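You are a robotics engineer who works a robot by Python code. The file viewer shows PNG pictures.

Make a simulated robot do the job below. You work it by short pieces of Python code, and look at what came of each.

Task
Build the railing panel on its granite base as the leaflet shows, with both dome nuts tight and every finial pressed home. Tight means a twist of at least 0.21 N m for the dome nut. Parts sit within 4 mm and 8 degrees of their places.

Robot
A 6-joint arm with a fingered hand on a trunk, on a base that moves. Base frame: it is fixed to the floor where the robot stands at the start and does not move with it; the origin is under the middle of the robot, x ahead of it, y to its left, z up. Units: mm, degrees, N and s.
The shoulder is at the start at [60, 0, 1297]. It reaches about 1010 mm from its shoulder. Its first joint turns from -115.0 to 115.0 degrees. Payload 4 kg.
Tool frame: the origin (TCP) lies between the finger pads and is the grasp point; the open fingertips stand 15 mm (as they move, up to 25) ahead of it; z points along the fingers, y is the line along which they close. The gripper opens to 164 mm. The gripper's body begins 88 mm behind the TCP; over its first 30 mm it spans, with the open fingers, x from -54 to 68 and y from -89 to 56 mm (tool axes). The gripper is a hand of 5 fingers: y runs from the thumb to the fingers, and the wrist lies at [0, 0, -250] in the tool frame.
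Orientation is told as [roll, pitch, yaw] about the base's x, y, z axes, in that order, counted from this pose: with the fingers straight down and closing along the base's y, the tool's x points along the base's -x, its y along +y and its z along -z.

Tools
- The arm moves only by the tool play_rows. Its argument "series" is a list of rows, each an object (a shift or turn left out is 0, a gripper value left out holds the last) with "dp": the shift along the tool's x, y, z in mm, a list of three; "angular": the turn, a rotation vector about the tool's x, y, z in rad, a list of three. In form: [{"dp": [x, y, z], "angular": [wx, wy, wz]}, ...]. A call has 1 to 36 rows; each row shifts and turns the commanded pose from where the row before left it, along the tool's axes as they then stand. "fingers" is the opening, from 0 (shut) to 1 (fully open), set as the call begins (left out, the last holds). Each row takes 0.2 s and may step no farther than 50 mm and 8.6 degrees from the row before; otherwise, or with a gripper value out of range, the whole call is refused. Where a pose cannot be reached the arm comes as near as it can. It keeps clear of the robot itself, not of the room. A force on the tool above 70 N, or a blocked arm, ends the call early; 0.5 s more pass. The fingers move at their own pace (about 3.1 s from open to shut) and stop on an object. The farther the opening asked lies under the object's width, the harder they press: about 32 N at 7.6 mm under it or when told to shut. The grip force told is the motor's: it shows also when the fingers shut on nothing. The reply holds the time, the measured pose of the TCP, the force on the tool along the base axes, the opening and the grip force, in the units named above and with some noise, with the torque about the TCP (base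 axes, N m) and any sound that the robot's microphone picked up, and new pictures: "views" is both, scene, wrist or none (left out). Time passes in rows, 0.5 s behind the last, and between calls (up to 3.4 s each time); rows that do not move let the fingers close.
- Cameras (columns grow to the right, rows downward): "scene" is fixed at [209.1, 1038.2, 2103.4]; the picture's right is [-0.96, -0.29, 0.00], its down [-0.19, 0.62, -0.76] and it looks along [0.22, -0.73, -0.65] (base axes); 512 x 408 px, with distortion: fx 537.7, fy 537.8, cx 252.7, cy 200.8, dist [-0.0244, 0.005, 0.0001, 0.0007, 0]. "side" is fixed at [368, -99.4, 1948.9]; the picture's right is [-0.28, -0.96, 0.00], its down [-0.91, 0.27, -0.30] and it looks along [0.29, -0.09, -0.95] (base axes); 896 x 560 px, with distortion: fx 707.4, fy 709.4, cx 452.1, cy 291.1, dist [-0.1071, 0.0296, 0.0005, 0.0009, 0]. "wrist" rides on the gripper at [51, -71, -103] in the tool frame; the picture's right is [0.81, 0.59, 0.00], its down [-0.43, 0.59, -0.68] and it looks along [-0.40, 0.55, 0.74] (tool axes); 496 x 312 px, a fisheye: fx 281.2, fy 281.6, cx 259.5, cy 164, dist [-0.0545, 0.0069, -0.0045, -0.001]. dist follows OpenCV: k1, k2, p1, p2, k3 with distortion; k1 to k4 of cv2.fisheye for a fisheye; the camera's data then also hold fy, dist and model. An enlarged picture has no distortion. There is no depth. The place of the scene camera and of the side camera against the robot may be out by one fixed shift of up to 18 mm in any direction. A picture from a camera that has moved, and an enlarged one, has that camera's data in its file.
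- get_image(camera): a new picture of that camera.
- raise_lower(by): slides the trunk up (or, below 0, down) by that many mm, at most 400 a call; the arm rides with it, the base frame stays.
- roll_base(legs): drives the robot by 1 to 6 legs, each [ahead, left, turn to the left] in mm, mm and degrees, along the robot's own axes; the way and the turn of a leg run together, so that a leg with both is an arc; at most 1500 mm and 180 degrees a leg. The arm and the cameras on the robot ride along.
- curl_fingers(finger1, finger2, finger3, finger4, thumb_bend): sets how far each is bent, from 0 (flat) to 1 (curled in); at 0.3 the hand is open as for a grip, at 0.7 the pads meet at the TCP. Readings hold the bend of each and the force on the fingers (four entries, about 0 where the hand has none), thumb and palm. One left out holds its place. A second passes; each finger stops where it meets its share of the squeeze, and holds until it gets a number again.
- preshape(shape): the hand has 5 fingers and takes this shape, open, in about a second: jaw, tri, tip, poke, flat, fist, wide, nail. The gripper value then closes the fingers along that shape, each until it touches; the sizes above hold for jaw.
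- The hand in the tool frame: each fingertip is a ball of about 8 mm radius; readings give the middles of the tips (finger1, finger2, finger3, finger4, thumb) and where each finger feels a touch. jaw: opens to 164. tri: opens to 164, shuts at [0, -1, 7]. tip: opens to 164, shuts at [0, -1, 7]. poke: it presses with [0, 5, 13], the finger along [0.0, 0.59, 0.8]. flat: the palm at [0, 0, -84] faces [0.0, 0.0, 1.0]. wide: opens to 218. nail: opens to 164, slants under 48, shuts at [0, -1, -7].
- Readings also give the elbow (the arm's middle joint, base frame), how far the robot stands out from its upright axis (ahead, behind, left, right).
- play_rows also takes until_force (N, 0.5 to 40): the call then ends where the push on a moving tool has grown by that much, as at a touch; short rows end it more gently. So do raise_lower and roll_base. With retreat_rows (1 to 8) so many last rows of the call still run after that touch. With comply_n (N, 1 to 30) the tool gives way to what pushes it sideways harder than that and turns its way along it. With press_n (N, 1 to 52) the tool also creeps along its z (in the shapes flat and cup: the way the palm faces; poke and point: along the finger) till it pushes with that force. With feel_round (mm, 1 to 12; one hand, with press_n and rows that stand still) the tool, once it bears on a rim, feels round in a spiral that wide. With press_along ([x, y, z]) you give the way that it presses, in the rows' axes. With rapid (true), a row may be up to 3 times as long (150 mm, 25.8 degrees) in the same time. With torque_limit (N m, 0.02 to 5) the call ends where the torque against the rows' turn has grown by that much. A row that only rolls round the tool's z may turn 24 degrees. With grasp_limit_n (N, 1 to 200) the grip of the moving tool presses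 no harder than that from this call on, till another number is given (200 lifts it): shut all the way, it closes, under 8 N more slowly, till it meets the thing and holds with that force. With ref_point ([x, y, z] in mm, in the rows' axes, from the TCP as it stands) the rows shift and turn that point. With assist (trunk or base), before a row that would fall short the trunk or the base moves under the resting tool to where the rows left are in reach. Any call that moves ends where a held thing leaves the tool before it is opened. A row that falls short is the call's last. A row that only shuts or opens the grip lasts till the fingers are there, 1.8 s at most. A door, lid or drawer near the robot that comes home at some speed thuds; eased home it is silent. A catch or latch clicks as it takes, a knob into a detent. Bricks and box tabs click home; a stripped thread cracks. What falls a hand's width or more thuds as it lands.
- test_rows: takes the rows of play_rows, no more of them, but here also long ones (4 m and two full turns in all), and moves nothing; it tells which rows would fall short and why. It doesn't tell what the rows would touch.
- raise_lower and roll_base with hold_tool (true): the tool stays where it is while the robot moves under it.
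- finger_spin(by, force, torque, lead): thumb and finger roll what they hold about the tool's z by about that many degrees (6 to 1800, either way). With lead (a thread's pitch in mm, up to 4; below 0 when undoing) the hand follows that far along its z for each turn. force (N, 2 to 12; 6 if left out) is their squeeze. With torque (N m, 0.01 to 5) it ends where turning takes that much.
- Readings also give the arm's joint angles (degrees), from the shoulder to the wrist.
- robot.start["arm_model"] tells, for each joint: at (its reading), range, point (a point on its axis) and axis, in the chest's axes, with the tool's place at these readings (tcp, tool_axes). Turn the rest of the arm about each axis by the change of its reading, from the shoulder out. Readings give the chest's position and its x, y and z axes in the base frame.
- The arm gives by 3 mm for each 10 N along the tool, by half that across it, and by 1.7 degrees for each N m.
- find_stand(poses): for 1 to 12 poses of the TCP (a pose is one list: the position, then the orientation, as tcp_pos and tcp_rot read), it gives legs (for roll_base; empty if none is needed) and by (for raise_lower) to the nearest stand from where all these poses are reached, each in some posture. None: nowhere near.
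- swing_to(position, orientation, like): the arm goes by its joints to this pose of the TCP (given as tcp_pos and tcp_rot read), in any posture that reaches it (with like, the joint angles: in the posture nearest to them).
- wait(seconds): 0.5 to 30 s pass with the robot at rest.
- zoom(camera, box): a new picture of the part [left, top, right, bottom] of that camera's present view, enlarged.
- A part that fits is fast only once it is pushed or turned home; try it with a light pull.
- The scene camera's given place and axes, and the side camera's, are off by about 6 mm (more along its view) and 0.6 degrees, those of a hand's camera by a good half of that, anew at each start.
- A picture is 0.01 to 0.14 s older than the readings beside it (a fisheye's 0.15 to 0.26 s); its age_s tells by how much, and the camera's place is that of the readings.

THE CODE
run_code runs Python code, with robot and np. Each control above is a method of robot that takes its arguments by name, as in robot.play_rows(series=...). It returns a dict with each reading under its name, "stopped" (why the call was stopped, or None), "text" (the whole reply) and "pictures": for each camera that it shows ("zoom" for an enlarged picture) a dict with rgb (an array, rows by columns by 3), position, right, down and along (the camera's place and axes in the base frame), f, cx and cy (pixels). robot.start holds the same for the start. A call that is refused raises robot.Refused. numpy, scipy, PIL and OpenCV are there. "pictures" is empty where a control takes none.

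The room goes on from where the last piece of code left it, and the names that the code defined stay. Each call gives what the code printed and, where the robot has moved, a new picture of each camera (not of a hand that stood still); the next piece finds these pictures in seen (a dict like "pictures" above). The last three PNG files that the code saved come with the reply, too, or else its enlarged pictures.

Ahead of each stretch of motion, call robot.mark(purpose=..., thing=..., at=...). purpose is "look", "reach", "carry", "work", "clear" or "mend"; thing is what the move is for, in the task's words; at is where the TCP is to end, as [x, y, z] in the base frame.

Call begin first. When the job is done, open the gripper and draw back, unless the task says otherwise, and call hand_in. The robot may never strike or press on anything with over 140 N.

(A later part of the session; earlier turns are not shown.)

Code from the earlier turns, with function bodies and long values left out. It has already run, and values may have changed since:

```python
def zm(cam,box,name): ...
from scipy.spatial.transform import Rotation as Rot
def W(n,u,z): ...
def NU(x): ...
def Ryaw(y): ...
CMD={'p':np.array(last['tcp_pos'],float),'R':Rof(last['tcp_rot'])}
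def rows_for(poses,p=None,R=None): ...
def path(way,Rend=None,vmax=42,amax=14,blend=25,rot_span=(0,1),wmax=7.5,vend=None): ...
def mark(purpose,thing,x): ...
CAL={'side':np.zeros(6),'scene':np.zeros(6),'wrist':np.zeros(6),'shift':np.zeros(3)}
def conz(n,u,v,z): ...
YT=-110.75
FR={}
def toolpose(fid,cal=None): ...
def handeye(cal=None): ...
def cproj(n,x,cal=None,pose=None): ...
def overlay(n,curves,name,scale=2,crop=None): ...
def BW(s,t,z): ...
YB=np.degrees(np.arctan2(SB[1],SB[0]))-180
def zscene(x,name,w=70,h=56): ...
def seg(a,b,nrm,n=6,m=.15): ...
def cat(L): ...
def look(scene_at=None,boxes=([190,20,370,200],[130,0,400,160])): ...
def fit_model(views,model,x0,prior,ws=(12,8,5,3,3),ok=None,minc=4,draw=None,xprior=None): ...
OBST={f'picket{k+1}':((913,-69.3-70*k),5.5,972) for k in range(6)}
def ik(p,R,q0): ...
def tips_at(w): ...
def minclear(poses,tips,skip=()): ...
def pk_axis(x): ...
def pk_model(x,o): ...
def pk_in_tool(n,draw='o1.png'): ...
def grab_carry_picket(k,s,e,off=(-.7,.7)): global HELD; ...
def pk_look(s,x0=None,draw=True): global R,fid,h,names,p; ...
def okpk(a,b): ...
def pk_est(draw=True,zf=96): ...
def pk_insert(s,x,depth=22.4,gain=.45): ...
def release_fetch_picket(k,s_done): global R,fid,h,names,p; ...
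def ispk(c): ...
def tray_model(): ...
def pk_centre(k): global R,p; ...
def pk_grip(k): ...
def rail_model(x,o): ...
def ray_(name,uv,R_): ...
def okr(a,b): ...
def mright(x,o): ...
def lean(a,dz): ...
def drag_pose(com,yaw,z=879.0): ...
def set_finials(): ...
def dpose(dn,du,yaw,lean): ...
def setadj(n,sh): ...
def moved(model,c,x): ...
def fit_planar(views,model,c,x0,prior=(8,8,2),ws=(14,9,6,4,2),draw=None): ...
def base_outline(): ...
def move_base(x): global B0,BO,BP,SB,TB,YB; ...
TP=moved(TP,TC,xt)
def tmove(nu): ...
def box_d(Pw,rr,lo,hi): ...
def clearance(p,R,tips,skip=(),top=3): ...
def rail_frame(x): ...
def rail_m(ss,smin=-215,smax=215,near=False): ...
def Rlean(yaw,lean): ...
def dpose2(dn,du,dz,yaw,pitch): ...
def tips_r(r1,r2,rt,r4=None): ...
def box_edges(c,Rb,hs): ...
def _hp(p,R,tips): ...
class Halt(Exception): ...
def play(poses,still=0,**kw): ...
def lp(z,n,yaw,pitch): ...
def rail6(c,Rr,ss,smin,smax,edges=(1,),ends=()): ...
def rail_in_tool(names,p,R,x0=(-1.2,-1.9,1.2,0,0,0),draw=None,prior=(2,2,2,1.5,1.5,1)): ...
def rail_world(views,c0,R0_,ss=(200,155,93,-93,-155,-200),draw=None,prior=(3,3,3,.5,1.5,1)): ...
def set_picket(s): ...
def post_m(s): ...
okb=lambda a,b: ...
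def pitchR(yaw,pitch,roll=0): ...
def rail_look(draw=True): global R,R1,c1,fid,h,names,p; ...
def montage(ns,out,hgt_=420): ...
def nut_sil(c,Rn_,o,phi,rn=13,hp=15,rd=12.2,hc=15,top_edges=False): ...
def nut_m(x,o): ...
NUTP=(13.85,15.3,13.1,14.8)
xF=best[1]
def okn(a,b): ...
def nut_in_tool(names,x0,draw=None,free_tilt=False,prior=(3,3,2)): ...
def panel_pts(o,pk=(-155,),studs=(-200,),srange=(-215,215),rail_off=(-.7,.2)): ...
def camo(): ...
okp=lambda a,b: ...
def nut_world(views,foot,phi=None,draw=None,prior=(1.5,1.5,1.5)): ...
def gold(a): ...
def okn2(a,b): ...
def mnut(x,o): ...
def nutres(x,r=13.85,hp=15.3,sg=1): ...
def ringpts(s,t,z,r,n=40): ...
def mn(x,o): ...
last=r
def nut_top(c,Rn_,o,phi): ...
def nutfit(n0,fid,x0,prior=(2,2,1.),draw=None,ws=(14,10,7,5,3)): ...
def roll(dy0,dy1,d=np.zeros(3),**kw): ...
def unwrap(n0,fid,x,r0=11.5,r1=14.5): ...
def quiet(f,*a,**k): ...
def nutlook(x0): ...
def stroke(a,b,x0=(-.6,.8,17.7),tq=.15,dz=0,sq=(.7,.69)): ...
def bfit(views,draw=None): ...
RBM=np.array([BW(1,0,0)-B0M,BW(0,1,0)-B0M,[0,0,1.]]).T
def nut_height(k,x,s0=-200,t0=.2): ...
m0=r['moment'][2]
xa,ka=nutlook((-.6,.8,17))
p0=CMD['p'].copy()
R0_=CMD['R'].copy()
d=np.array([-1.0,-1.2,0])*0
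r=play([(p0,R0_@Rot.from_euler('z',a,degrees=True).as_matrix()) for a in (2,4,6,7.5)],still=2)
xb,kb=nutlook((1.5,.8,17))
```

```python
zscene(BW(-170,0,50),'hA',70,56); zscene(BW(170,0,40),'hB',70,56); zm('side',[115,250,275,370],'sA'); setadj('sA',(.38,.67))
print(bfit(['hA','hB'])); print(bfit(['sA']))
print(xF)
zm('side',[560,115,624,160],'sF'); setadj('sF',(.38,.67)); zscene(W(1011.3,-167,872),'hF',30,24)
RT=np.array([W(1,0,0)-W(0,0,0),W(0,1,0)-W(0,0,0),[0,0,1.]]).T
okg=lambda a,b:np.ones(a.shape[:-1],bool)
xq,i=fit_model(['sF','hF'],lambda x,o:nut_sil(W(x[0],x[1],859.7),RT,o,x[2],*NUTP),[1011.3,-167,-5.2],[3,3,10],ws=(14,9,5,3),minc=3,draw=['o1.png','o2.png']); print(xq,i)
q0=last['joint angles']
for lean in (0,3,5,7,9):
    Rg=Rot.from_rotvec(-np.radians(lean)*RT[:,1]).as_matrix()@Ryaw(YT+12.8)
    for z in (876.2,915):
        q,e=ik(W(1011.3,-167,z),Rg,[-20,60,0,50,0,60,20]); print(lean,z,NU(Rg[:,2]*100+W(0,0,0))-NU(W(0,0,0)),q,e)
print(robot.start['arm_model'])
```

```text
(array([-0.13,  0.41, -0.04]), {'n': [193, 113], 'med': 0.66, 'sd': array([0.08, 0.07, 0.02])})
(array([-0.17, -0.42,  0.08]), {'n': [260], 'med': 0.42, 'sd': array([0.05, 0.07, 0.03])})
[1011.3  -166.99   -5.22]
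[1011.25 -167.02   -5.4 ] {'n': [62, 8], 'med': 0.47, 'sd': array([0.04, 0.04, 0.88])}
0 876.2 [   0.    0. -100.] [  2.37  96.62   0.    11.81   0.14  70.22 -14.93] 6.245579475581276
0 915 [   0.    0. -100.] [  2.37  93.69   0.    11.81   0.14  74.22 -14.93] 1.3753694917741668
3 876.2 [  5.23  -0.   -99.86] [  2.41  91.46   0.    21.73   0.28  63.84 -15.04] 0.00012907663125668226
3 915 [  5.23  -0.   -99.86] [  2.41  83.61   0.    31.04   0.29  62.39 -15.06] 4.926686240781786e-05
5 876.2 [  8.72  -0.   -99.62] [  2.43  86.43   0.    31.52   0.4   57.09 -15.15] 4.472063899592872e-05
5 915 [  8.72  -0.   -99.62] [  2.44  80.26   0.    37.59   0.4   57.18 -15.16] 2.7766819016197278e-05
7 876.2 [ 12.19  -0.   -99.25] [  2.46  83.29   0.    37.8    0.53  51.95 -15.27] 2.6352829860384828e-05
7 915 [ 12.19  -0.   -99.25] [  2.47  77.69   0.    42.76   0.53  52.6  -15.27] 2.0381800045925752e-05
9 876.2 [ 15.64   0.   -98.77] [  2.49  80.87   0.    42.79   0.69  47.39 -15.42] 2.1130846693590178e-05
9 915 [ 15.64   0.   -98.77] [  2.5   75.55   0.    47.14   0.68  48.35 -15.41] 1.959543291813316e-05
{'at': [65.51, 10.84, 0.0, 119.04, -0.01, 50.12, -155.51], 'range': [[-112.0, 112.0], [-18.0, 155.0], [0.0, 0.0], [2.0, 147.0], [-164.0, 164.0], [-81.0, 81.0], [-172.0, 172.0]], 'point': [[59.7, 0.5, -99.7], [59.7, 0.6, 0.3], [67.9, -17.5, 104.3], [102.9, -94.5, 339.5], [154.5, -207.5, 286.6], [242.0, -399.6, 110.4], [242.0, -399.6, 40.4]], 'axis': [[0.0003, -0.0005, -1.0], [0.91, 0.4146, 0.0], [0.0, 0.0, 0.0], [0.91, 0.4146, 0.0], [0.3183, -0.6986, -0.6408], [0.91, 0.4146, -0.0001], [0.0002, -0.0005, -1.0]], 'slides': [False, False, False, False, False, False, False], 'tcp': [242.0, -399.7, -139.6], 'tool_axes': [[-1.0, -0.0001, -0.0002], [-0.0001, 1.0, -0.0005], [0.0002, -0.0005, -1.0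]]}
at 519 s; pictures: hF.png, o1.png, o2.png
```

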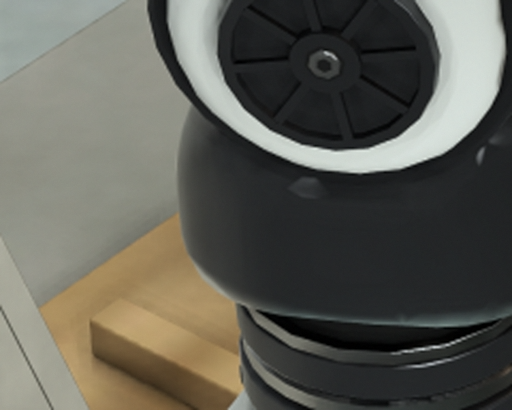

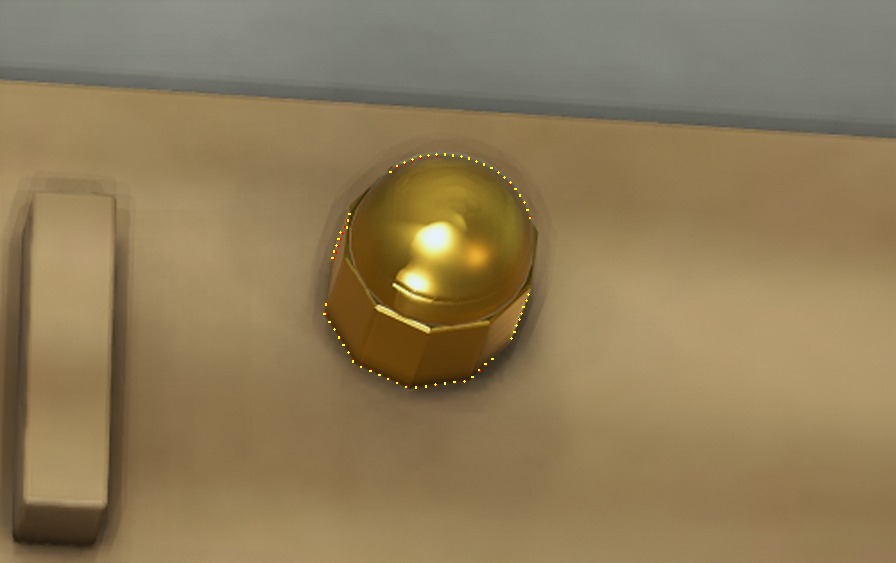

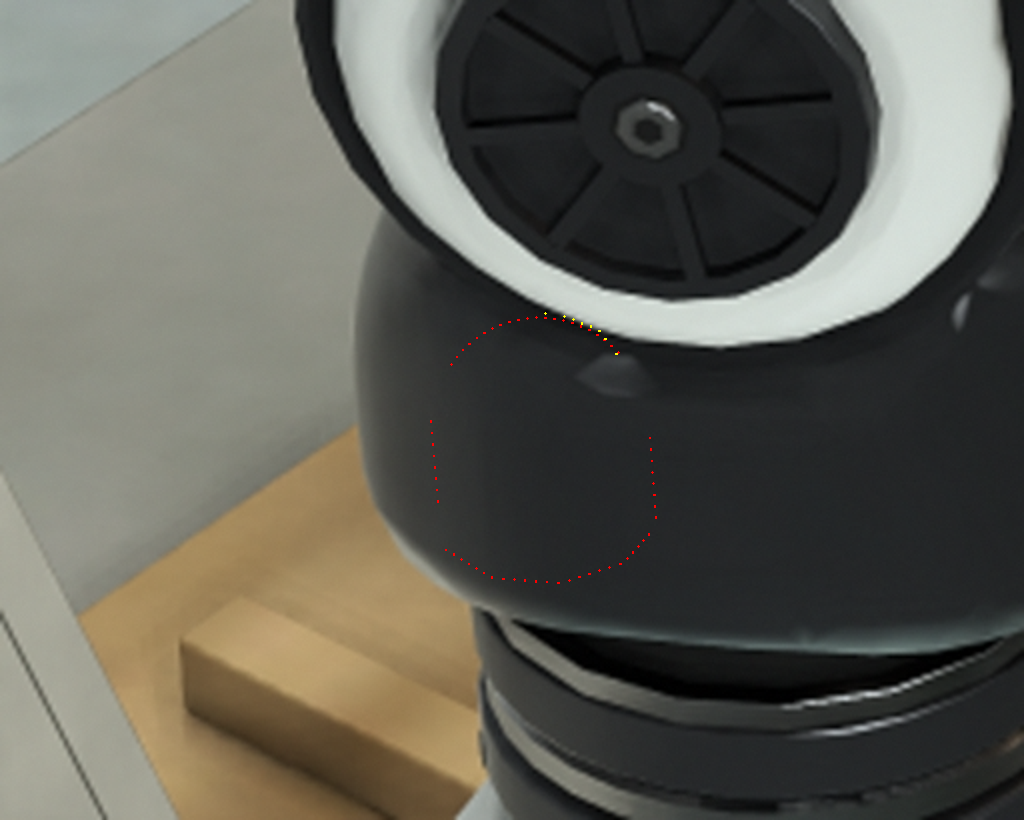

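```python
zm('side',[490,100,770,275],'sT'); setadj('sT',(.38,.67))
Pt=TP[0] if isinstance(TP,tuple) else TP
Pn=np.array([NU(q) for q in Pt]); print(Pn.shape)
for z in np.unique(np.round(Pn[:,2],0)): m=np.round(Pn[:,2],0)==z; print(z,m.sum(),Pn[m].min(0),Pn[m].max(0))
overlay('sT',[cproj('sT',Pt)[0]],'o1.png',scale=1)
for z in (868,872,876):
    print(z,[NU(conz('sF',u,v,z)) for u,v in ((35,195),(115,197),(108,505),(25,502))])
print(NU(conz('sF',14,541,859.7)),NU(conz('sF',96,544,859.7)))
```

```text
(508, 3)
875.0 86 [ 819.48 -446.92  875.17] [850.14 -31.05 875.18]
879.0 422 [ 899.19 -446.85  878.78] [930.05 -30.96 878.84]
868 [array([1019.85, -110.67,  868.  ]), array([1020.34, -122.03,  868.  ]), array([ 971.26, -122.22,  868.  ]), array([ 970.9 , -110.58,  868.  ])]
872 [array([1017.45, -110.16,  872.  ]), array([1017.94, -121.48,  872.  ]), array([ 969.04, -121.68,  872.  ]), array([ 968.68, -110.07,  872.  ])]
876 [array([1015.06, -109.66,  876.  ]), array([1015.54, -120.93,  876.  ]), array([ 966.82, -121.13,  876.  ]), array([ 966.47, -109.57,  876.  ])]
[ 969.21 -110.24  859.7 ] [ 969.56 -121.82  859.7 ]
at 519 s; pictures: sT.png, o1.png
```

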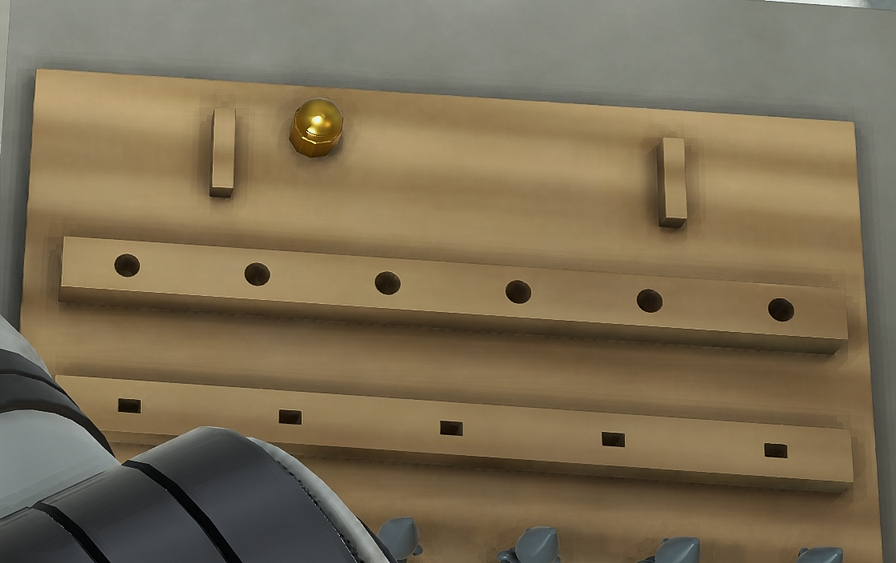

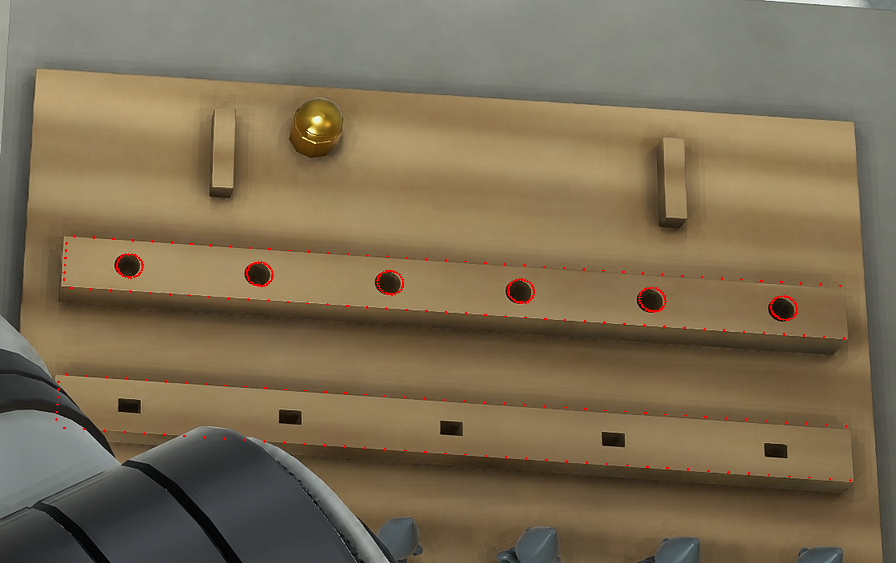

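```python
LEAN=4.5
RgF=Rot.from_rotvec(-np.radians(LEAN)*RT[:,1]).as_matrix()@Ryaw(YT+12.8)
PIN=np.array([-.3,.8,6.5])
pgF=W(1011.3,-167,869.9)-RgF@PIN
hov=pgF+[0,0,36]
c=NU(CMD['p'])
way=[W(c[0],c[1],1040),W(735,-70,1040),W(860,-178,1000),hov+W(-8,0,22)-W(0,0,0),hov]
ps=path(way,RgF,vmax=45,amax=12,blend=[22,70,80,18],rot_span=(.1,.85))
ps=[(CMD['p']+[0,0,1.0],CMD['R']),(CMD['p']+[0,0,3.5],CMD['R'])]+ps[0:]
ps[2]=(ps[2][0],ps[2][1])
print(len(ps),[NU(p).round() for p,_ in ps[:6]])
print(minclear(ps[3:],tips_at(40),skip=('postR',)), minclear(ps[3:],tips_r(94,25,25),skip=('postR',)))
print(robot.test_rows(series=rows_for(ps))['text'])
```

```text
18 [array([704., 114., 990.]), array([704., 114., 992.]), array([704., 114., 997.]), array([ 704.,  114., 1017.]), array([ 707.,   97., 1040.]), array([ 714.,   53., 1040.])]
(12.0, 'nutF', 14) (10.3, 'nutF', 14)
every row is in reach
fingertips at the last pose, as now bent (base frame): [[870.0, -420.0, 903.0], [906.0, -502.0, 906.0], [876.0, -520.0, 916.0], [845.0, -596.0, 906.0], [871.0, -510.0, 906.0]]
at 519 s; pictures: scene, wrist, side
```

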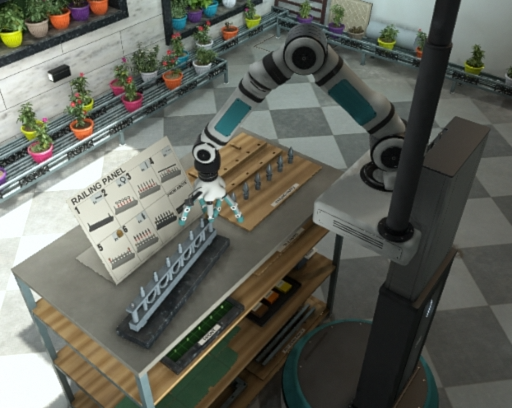

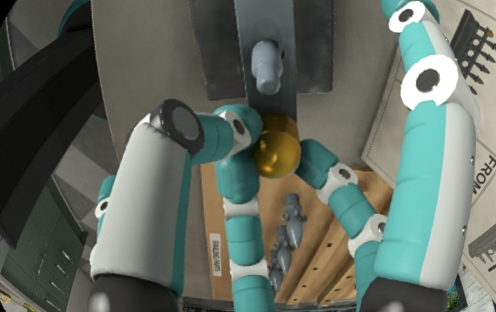

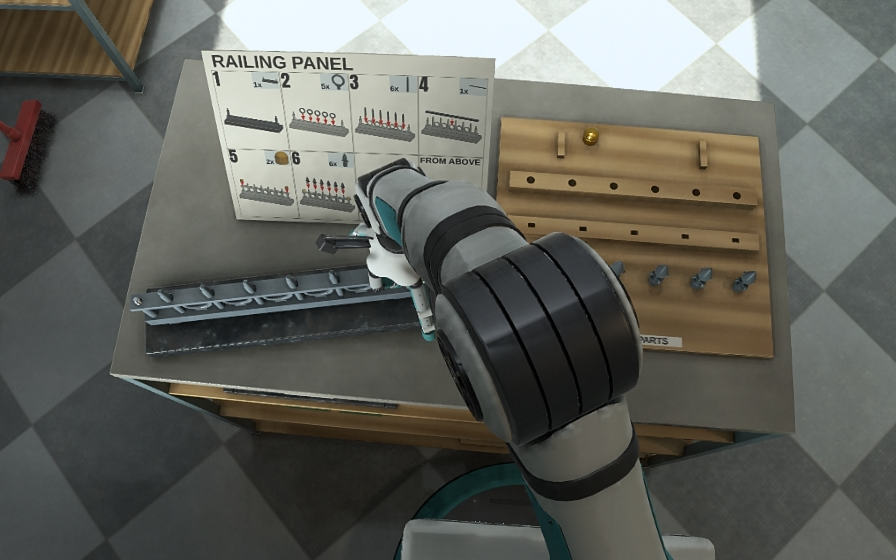

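```python
p0=CMD['p'].copy(); R0_=CMD['R'].copy()
pre=[(p0+[0,0,z],R0_) for z in (0,0,1.5,4.5,9)]
CMD['p']=pre[-1][0].copy()
ps=pre+path(way,RgF,vmax=45,amax=12,blend=[18,70,80,18],rot_span=(.1,.85)); CMD['p']=p0
print(len(ps),minclear(ps[5:],tips_at(40),skip=('postR',)))
mark('reach','dome nut',pgF)
r=play(ps,fingers=.25,grasp_limit_n=12); print(r['fingertips'],r['joint angles'])
OBST['nutR']=(tuple(NU(BW(-200,.2,0))[:2]),14,917+85.5)
fid,names,h=look(W(1011.3,-167,880),boxes=([190,20,370,200],[130,0,400,160],[215,60,315,160]))
```

```text
21 (12.0, 'nutF', 15)
t 525.7 stop None | nuz [1009.2  -168.17  912.7 ] rot [4.7, -0.9, -98.4] F [-0.54  0.87 -0.6 ] M [0.01, 0.02, -0.01] w 41.4 grip 0.0 [0.1, 0.0, 0.1, 0.1, 0.1, 0.0]
    ["joints allow a turn about the tool's z of: [180.0, -150.0]"]
    cmd [1009.95 -166.88  912.31] meas-cmd [-0.75 -1.29  0.39]
[[113.0, -36.2, -11.0], [17.0, 22.9, 5.9], [-16.8, 23.0, 7.3], [-112.1, -37.1, -11.1], [0.1, -29.3, 5.2]] [2.5, 78.9, 0.0, 40.1, 0.4, 56.1, -14.8]
at 526 s; pictures: scene, wrist, side, w159_1.png, w159_2.png, h159.png
```

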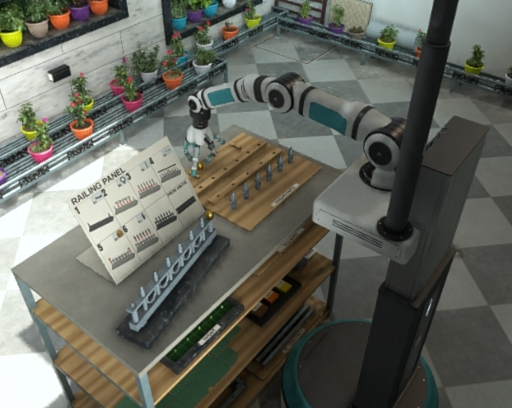

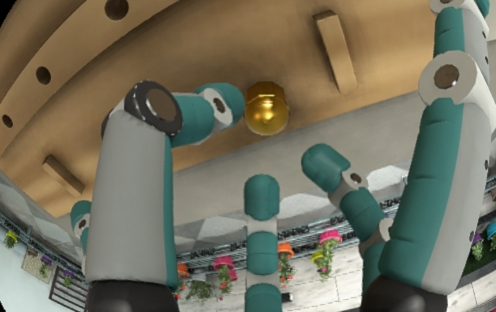

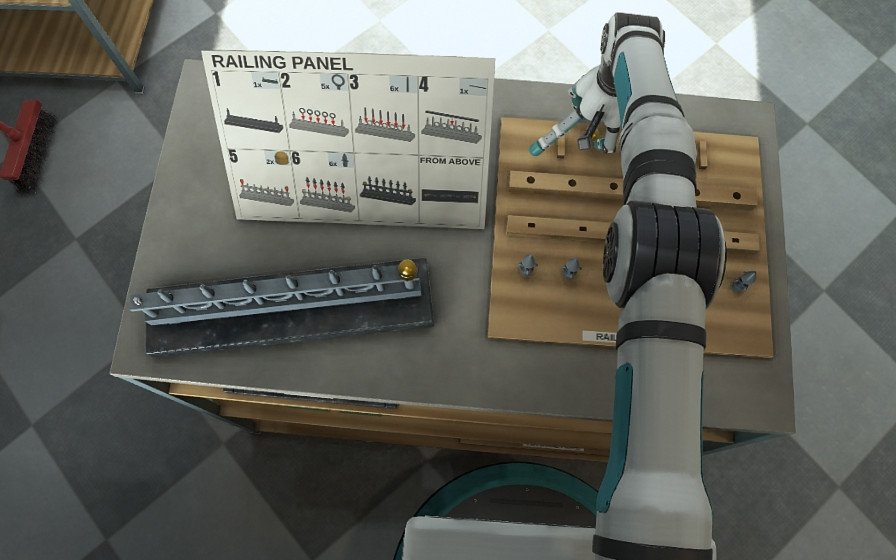

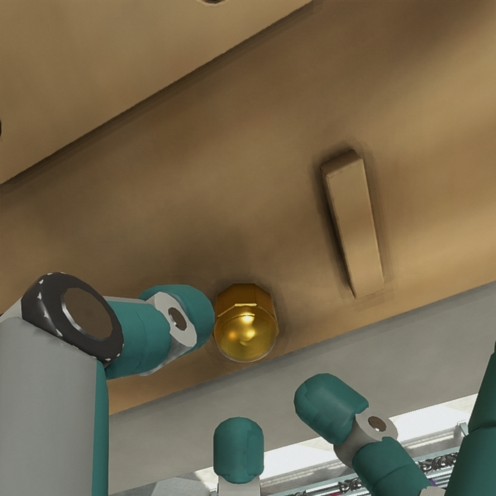

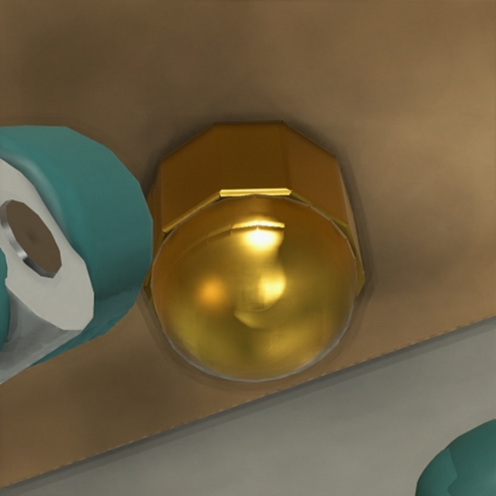

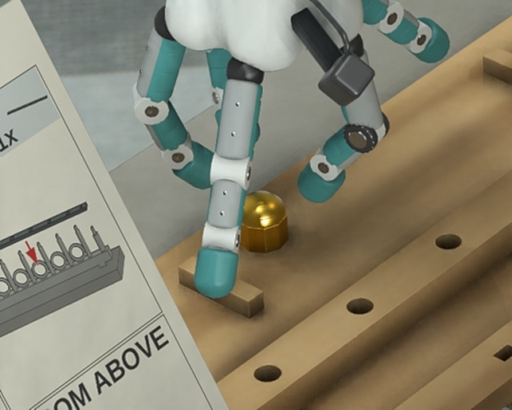

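```python
CAL[fid]=np.array([0,0,1.0,-.2,-.2,0])
p_,R_=toolpose(fid)
xq,i=fit_model([names[2]],lambda x,o:nut_sil(W(*x[:3]),RT,o,x[3],*NUTP),[1011.3,-167,859.7,-5.2],[3,3,1.,6],ws=(20,14,9,5,3),minc=3,ok=lambda a,b:a[...,0]>2.2*a[...,2],draw=['o1.png']); print(xq,i,NU(p_),NU(CMD['p']))
zscene(BW(-200,0,65),'hA',30,24); zm('side',[380,250,436,290],'sA'); setadj('sA',(.38,.67))
print(fit_model(['hA','sA'],lambda x,o:nut_sil(BW(*x[:3]),RBM,o,x[3],*NUTP),[-200,.2,57,0],[2,2,2,20],ws=(14,9,5,3),minc=3,ok=lambda a,b:a[...,0]>1.6*a[...,2],draw=['o2.png','o3.png']))
```

```text
[1014.75 -166.23  857.44  -10.44] {'n': [53], 'med': 0.81, 'sd': array([0.18, 0.1 , 0.28, 0.87])} [1008.41 -168.48  914.31] [1009.95 -166.88  912.31]
(array([-200.22,   -0.48,   55.54,    3.48]), {'n': [53, 28], 'med': 0.78, 'sd': array([0.05, 0.06, 0.11, 0.  ])})
at 526 s; pictures: sA.png, o2.png, o3.png
```

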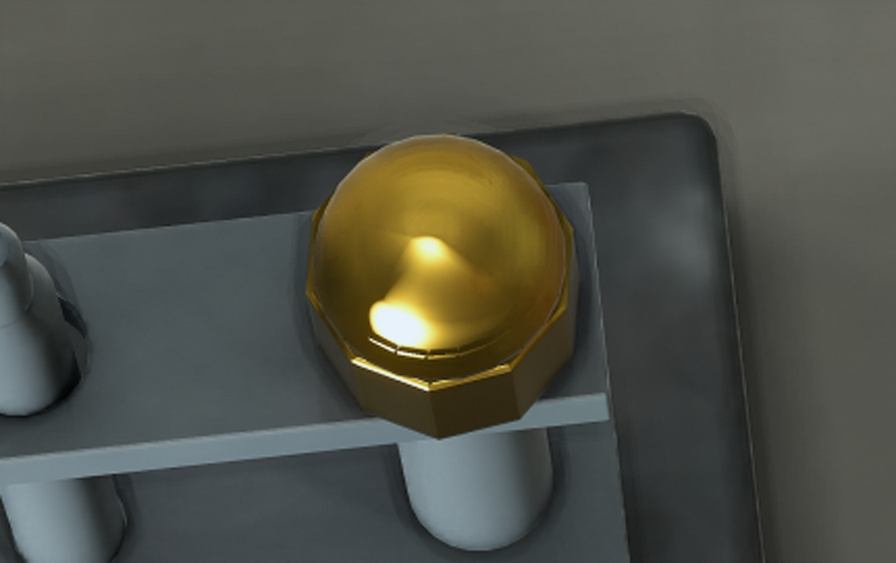

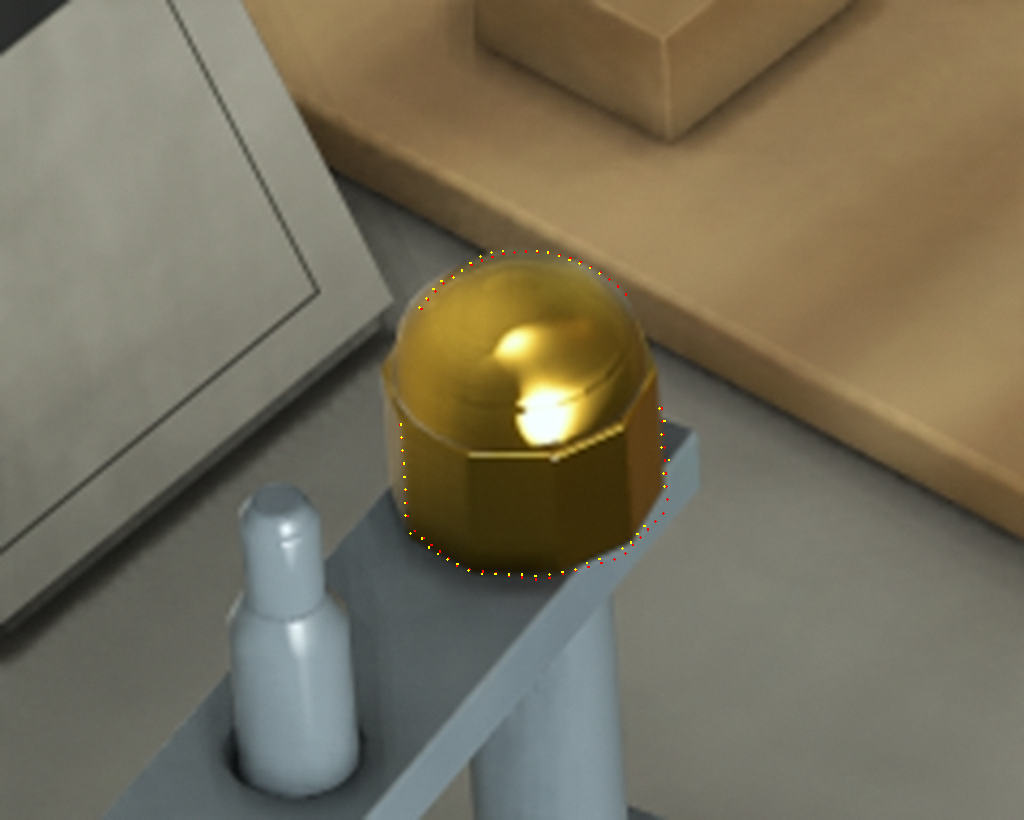

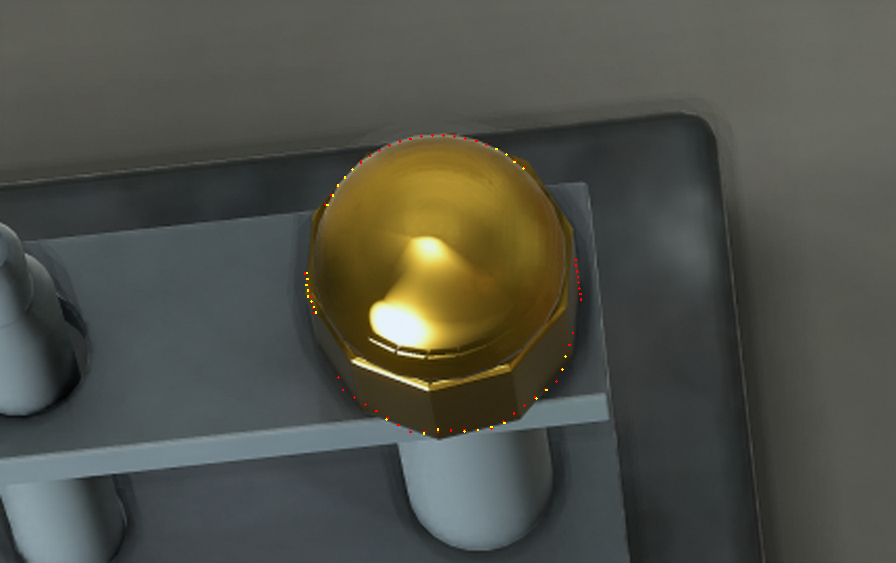

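```python
F=FR[fid]; hp,hR=handeye()
def psF(y):
    p=F['p']+y[:3]; R=Rot.from_rotvec(np.radians(y[3:6])).as_matrix()@F['R']; return p+R@hp,R@hR
Zz=np.array([0,0,1.])
rest=cat([seg(W(969,-110.1,872),W(1017.4,-110.1,872),RT[:,1],20,.05),seg(W(969,-121.6,872),W(1017.4,-121.6,872),-RT[:,1],20,.05),seg(W(969,-110.1,872),W(969,-121.6,872),-RT[:,0],6,.1)])
blk=seg(W(929.6,-260,878.8),W(929.6,-60,878.8),RT[:,0],60,.01)
def mF(y,o): return cat([nut_sil(W(1011.25,-167.0,859.7),RT,o,y[6],*NUTP)]*2+[rest,blk])
y,i=fit_model([(n,psF) for n in names],mF,[*(W(-2.2,-1.3,1)-W(0,0,0)),-.2,-.2,0,-5.4],[3,3,2,.15,.15,.15,3],ws=(10,7,5,3),minc=3,draw=['o1.png','o2.png','o3.png']); print(y,i)
CAL[fid]=y[:6]; p_,R_=toolpose(fid); print(NU(p_),NU(CMD['p']),NU(p_+R_@PIN))
```

```text
[-1.95 -0.12  0.71 -0.05 -0.02 -0.33 -4.84] {'n': [169, 194, 110], 'med': 0.47, 'sd': array([0.1 , 0.1 , 0.08, 0.12, 0.13, 0.08, 0.55])}
[1006.63 -169.28  914.02] [1009.95 -166.88  912.31] [1008.01 -169.41  907.61]
at 526 s; pictures: o1.png, o2.png, o3.png
```

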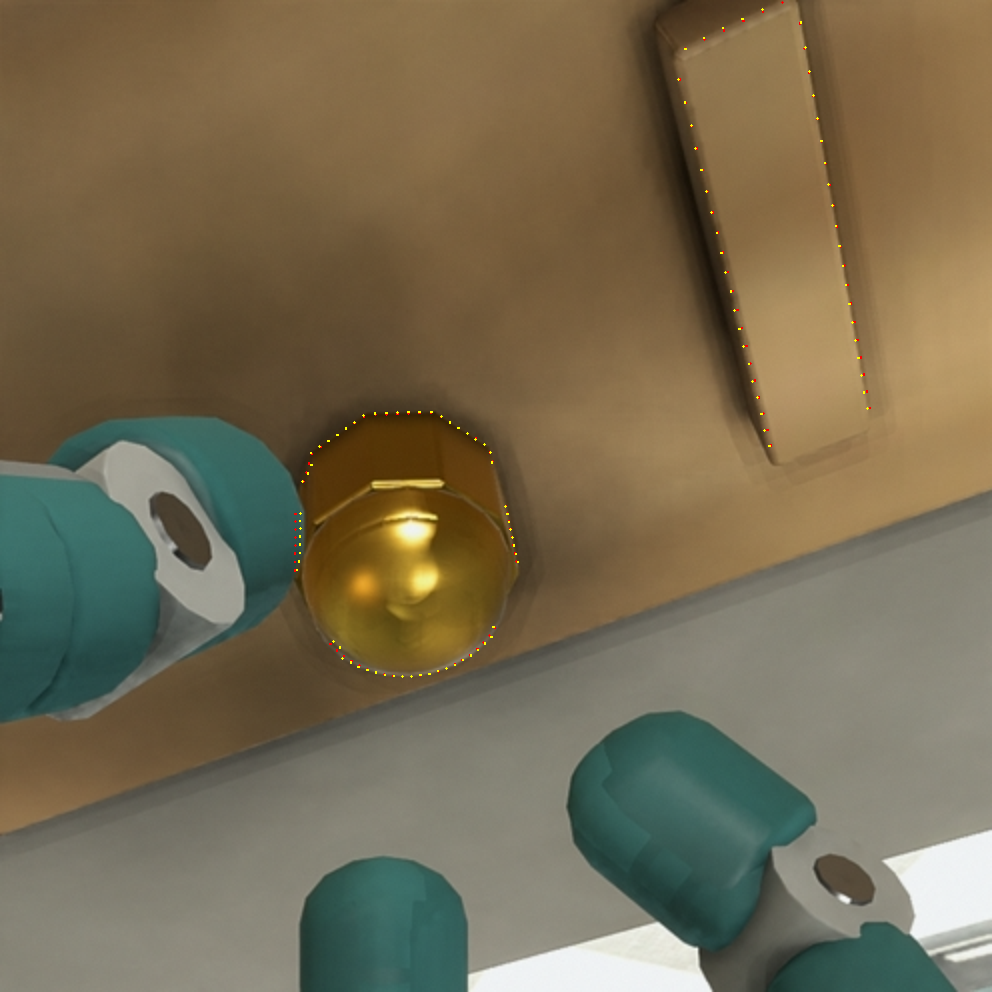

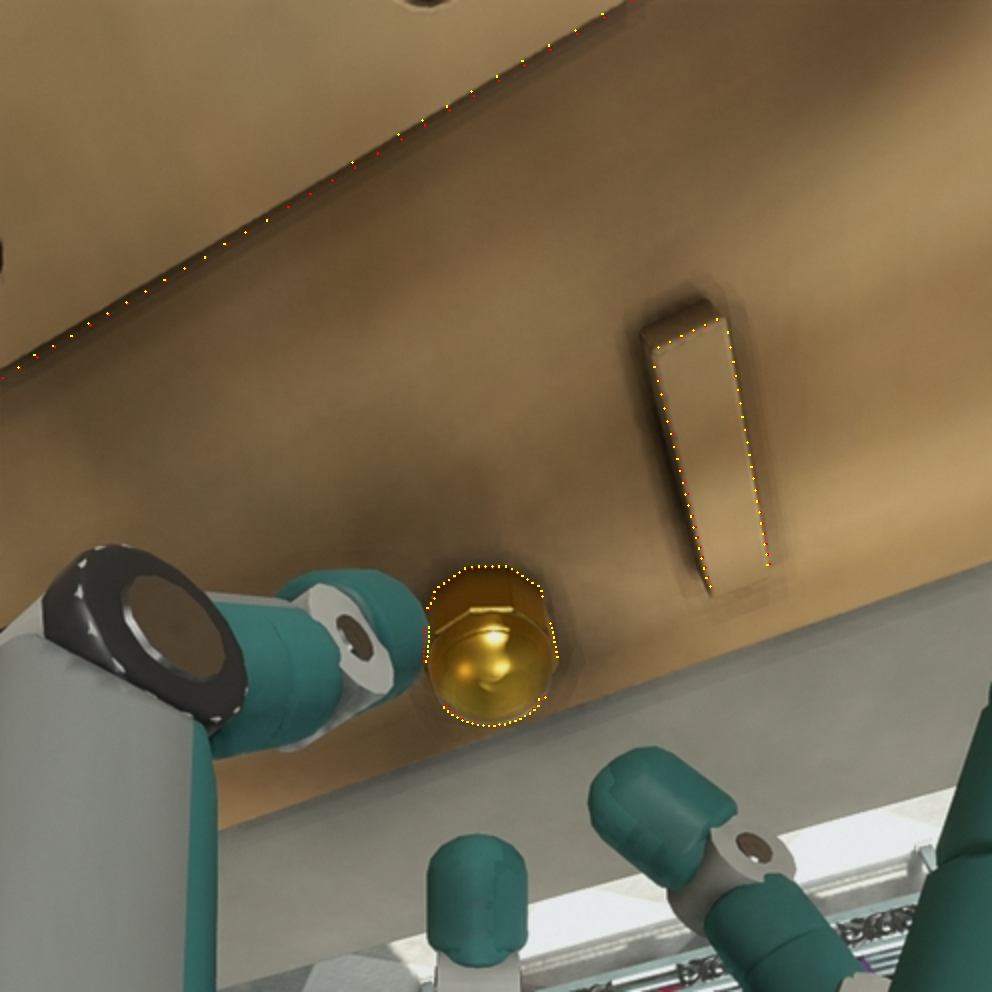

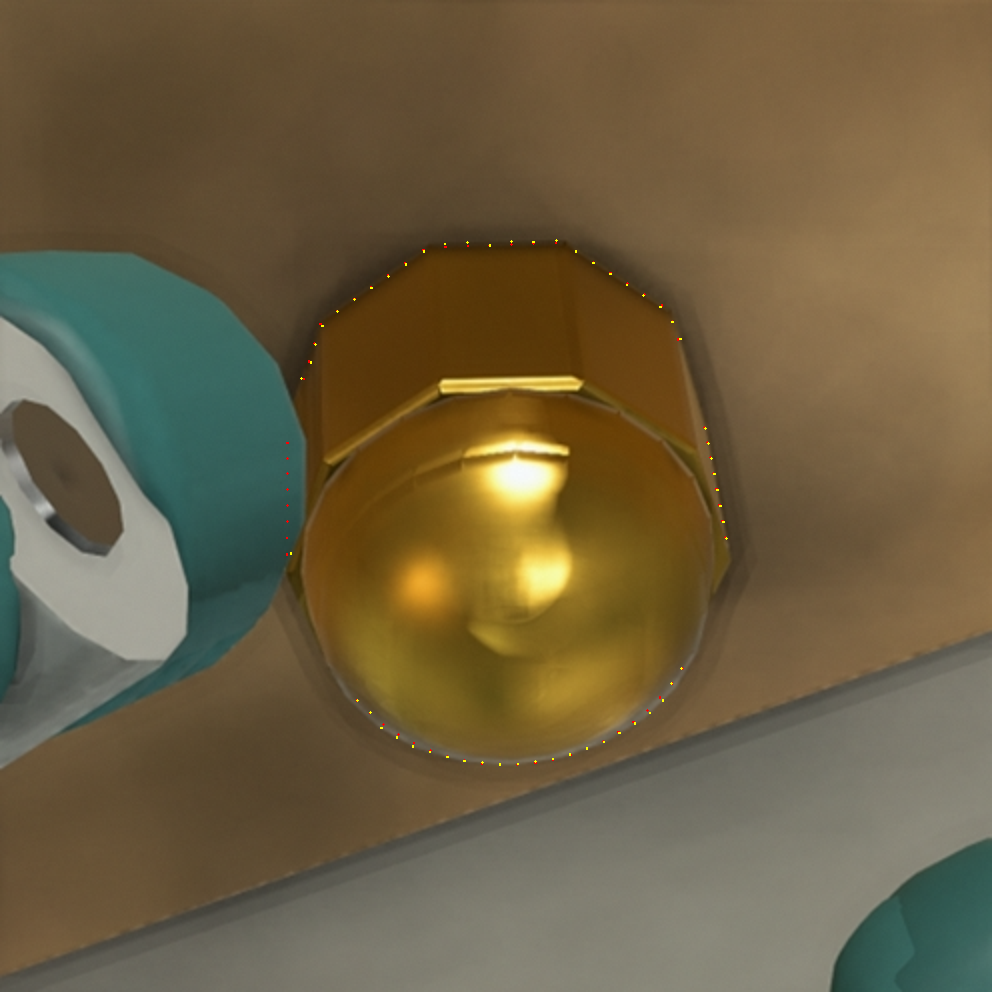

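```python
d=W(1011.3,-167.0,871.4)-(p_+R_@PIN); print(NU(d))
p0=CMD['p'].copy()
ps=path([p0+[d[0],d[1],-9],p0+d],vmax=12,amax=5,blend=6)
r=play(ps,until_force=4)
fid,names,h=look(W(1011.3,-167,880),boxes=([190,20,370,200],[130,0,400,160],[220,110,320,200]))
F=FR[fid]
y,i=fit_model([(n,psF) for n in names],mF,[*CAL['f159'],-5.],[3,3,2,.15,.15,.15,3],ws=(14,10,7,5,3),minc=3,draw=['o1.png','o2.png','o3.png']); print(y,i)
CAL[fid]=y[:6]; p_,R_=toolpose(fid); print(NU(p_),NU(CMD['p']),NU(p_+R_@PIN))
```

```text
[  3.29   2.41 -36.21]
t 528.0 stop stopped in row 6: the force on the tool changed by as much as was asked; the commanded pose now lies on the row's line, as far along as the tool got | nuz [1014.01 -166.47  875.8 ] rot [4.6, -0.9, -98.4] F [0.99 0.48 0.6 ] M [-0.04, 0.05, -0.02] w 41.9 grip 0.0 [0.0, 0.0, 0.1, 0.0, 1.2, 0.0]
    ['touch: [-, -, -, -, [4.6, -30.3, 15.2]]', "joints allow a turn about the tool's z of: [180.0, -150.0]", "stopped in row 6: the force on the tool changed by as much as was asked; the commanded pose now lies on the row's line, as far along as the tool got"]
    cmd [1014.01 -166.47  875.8 ] meas-cmd [0. 0. 0.]
[-1.39  0.33  0.87  0.01  0.15 -0.31 -4.62] {'n': [170, 187, 122], 'med': 0.44, 'sd': array([0.04, 0.03, 0.04, 0.11, 0.12, 0.07, 0.54])}
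[1011.02 -165.95  877.78] [1014.01 -166.47  875.8 ] [1012.37 -166.07  871.36]
at 528 s; pictures: scene, wrist, side, o1.png, o2.png, o3.png
```

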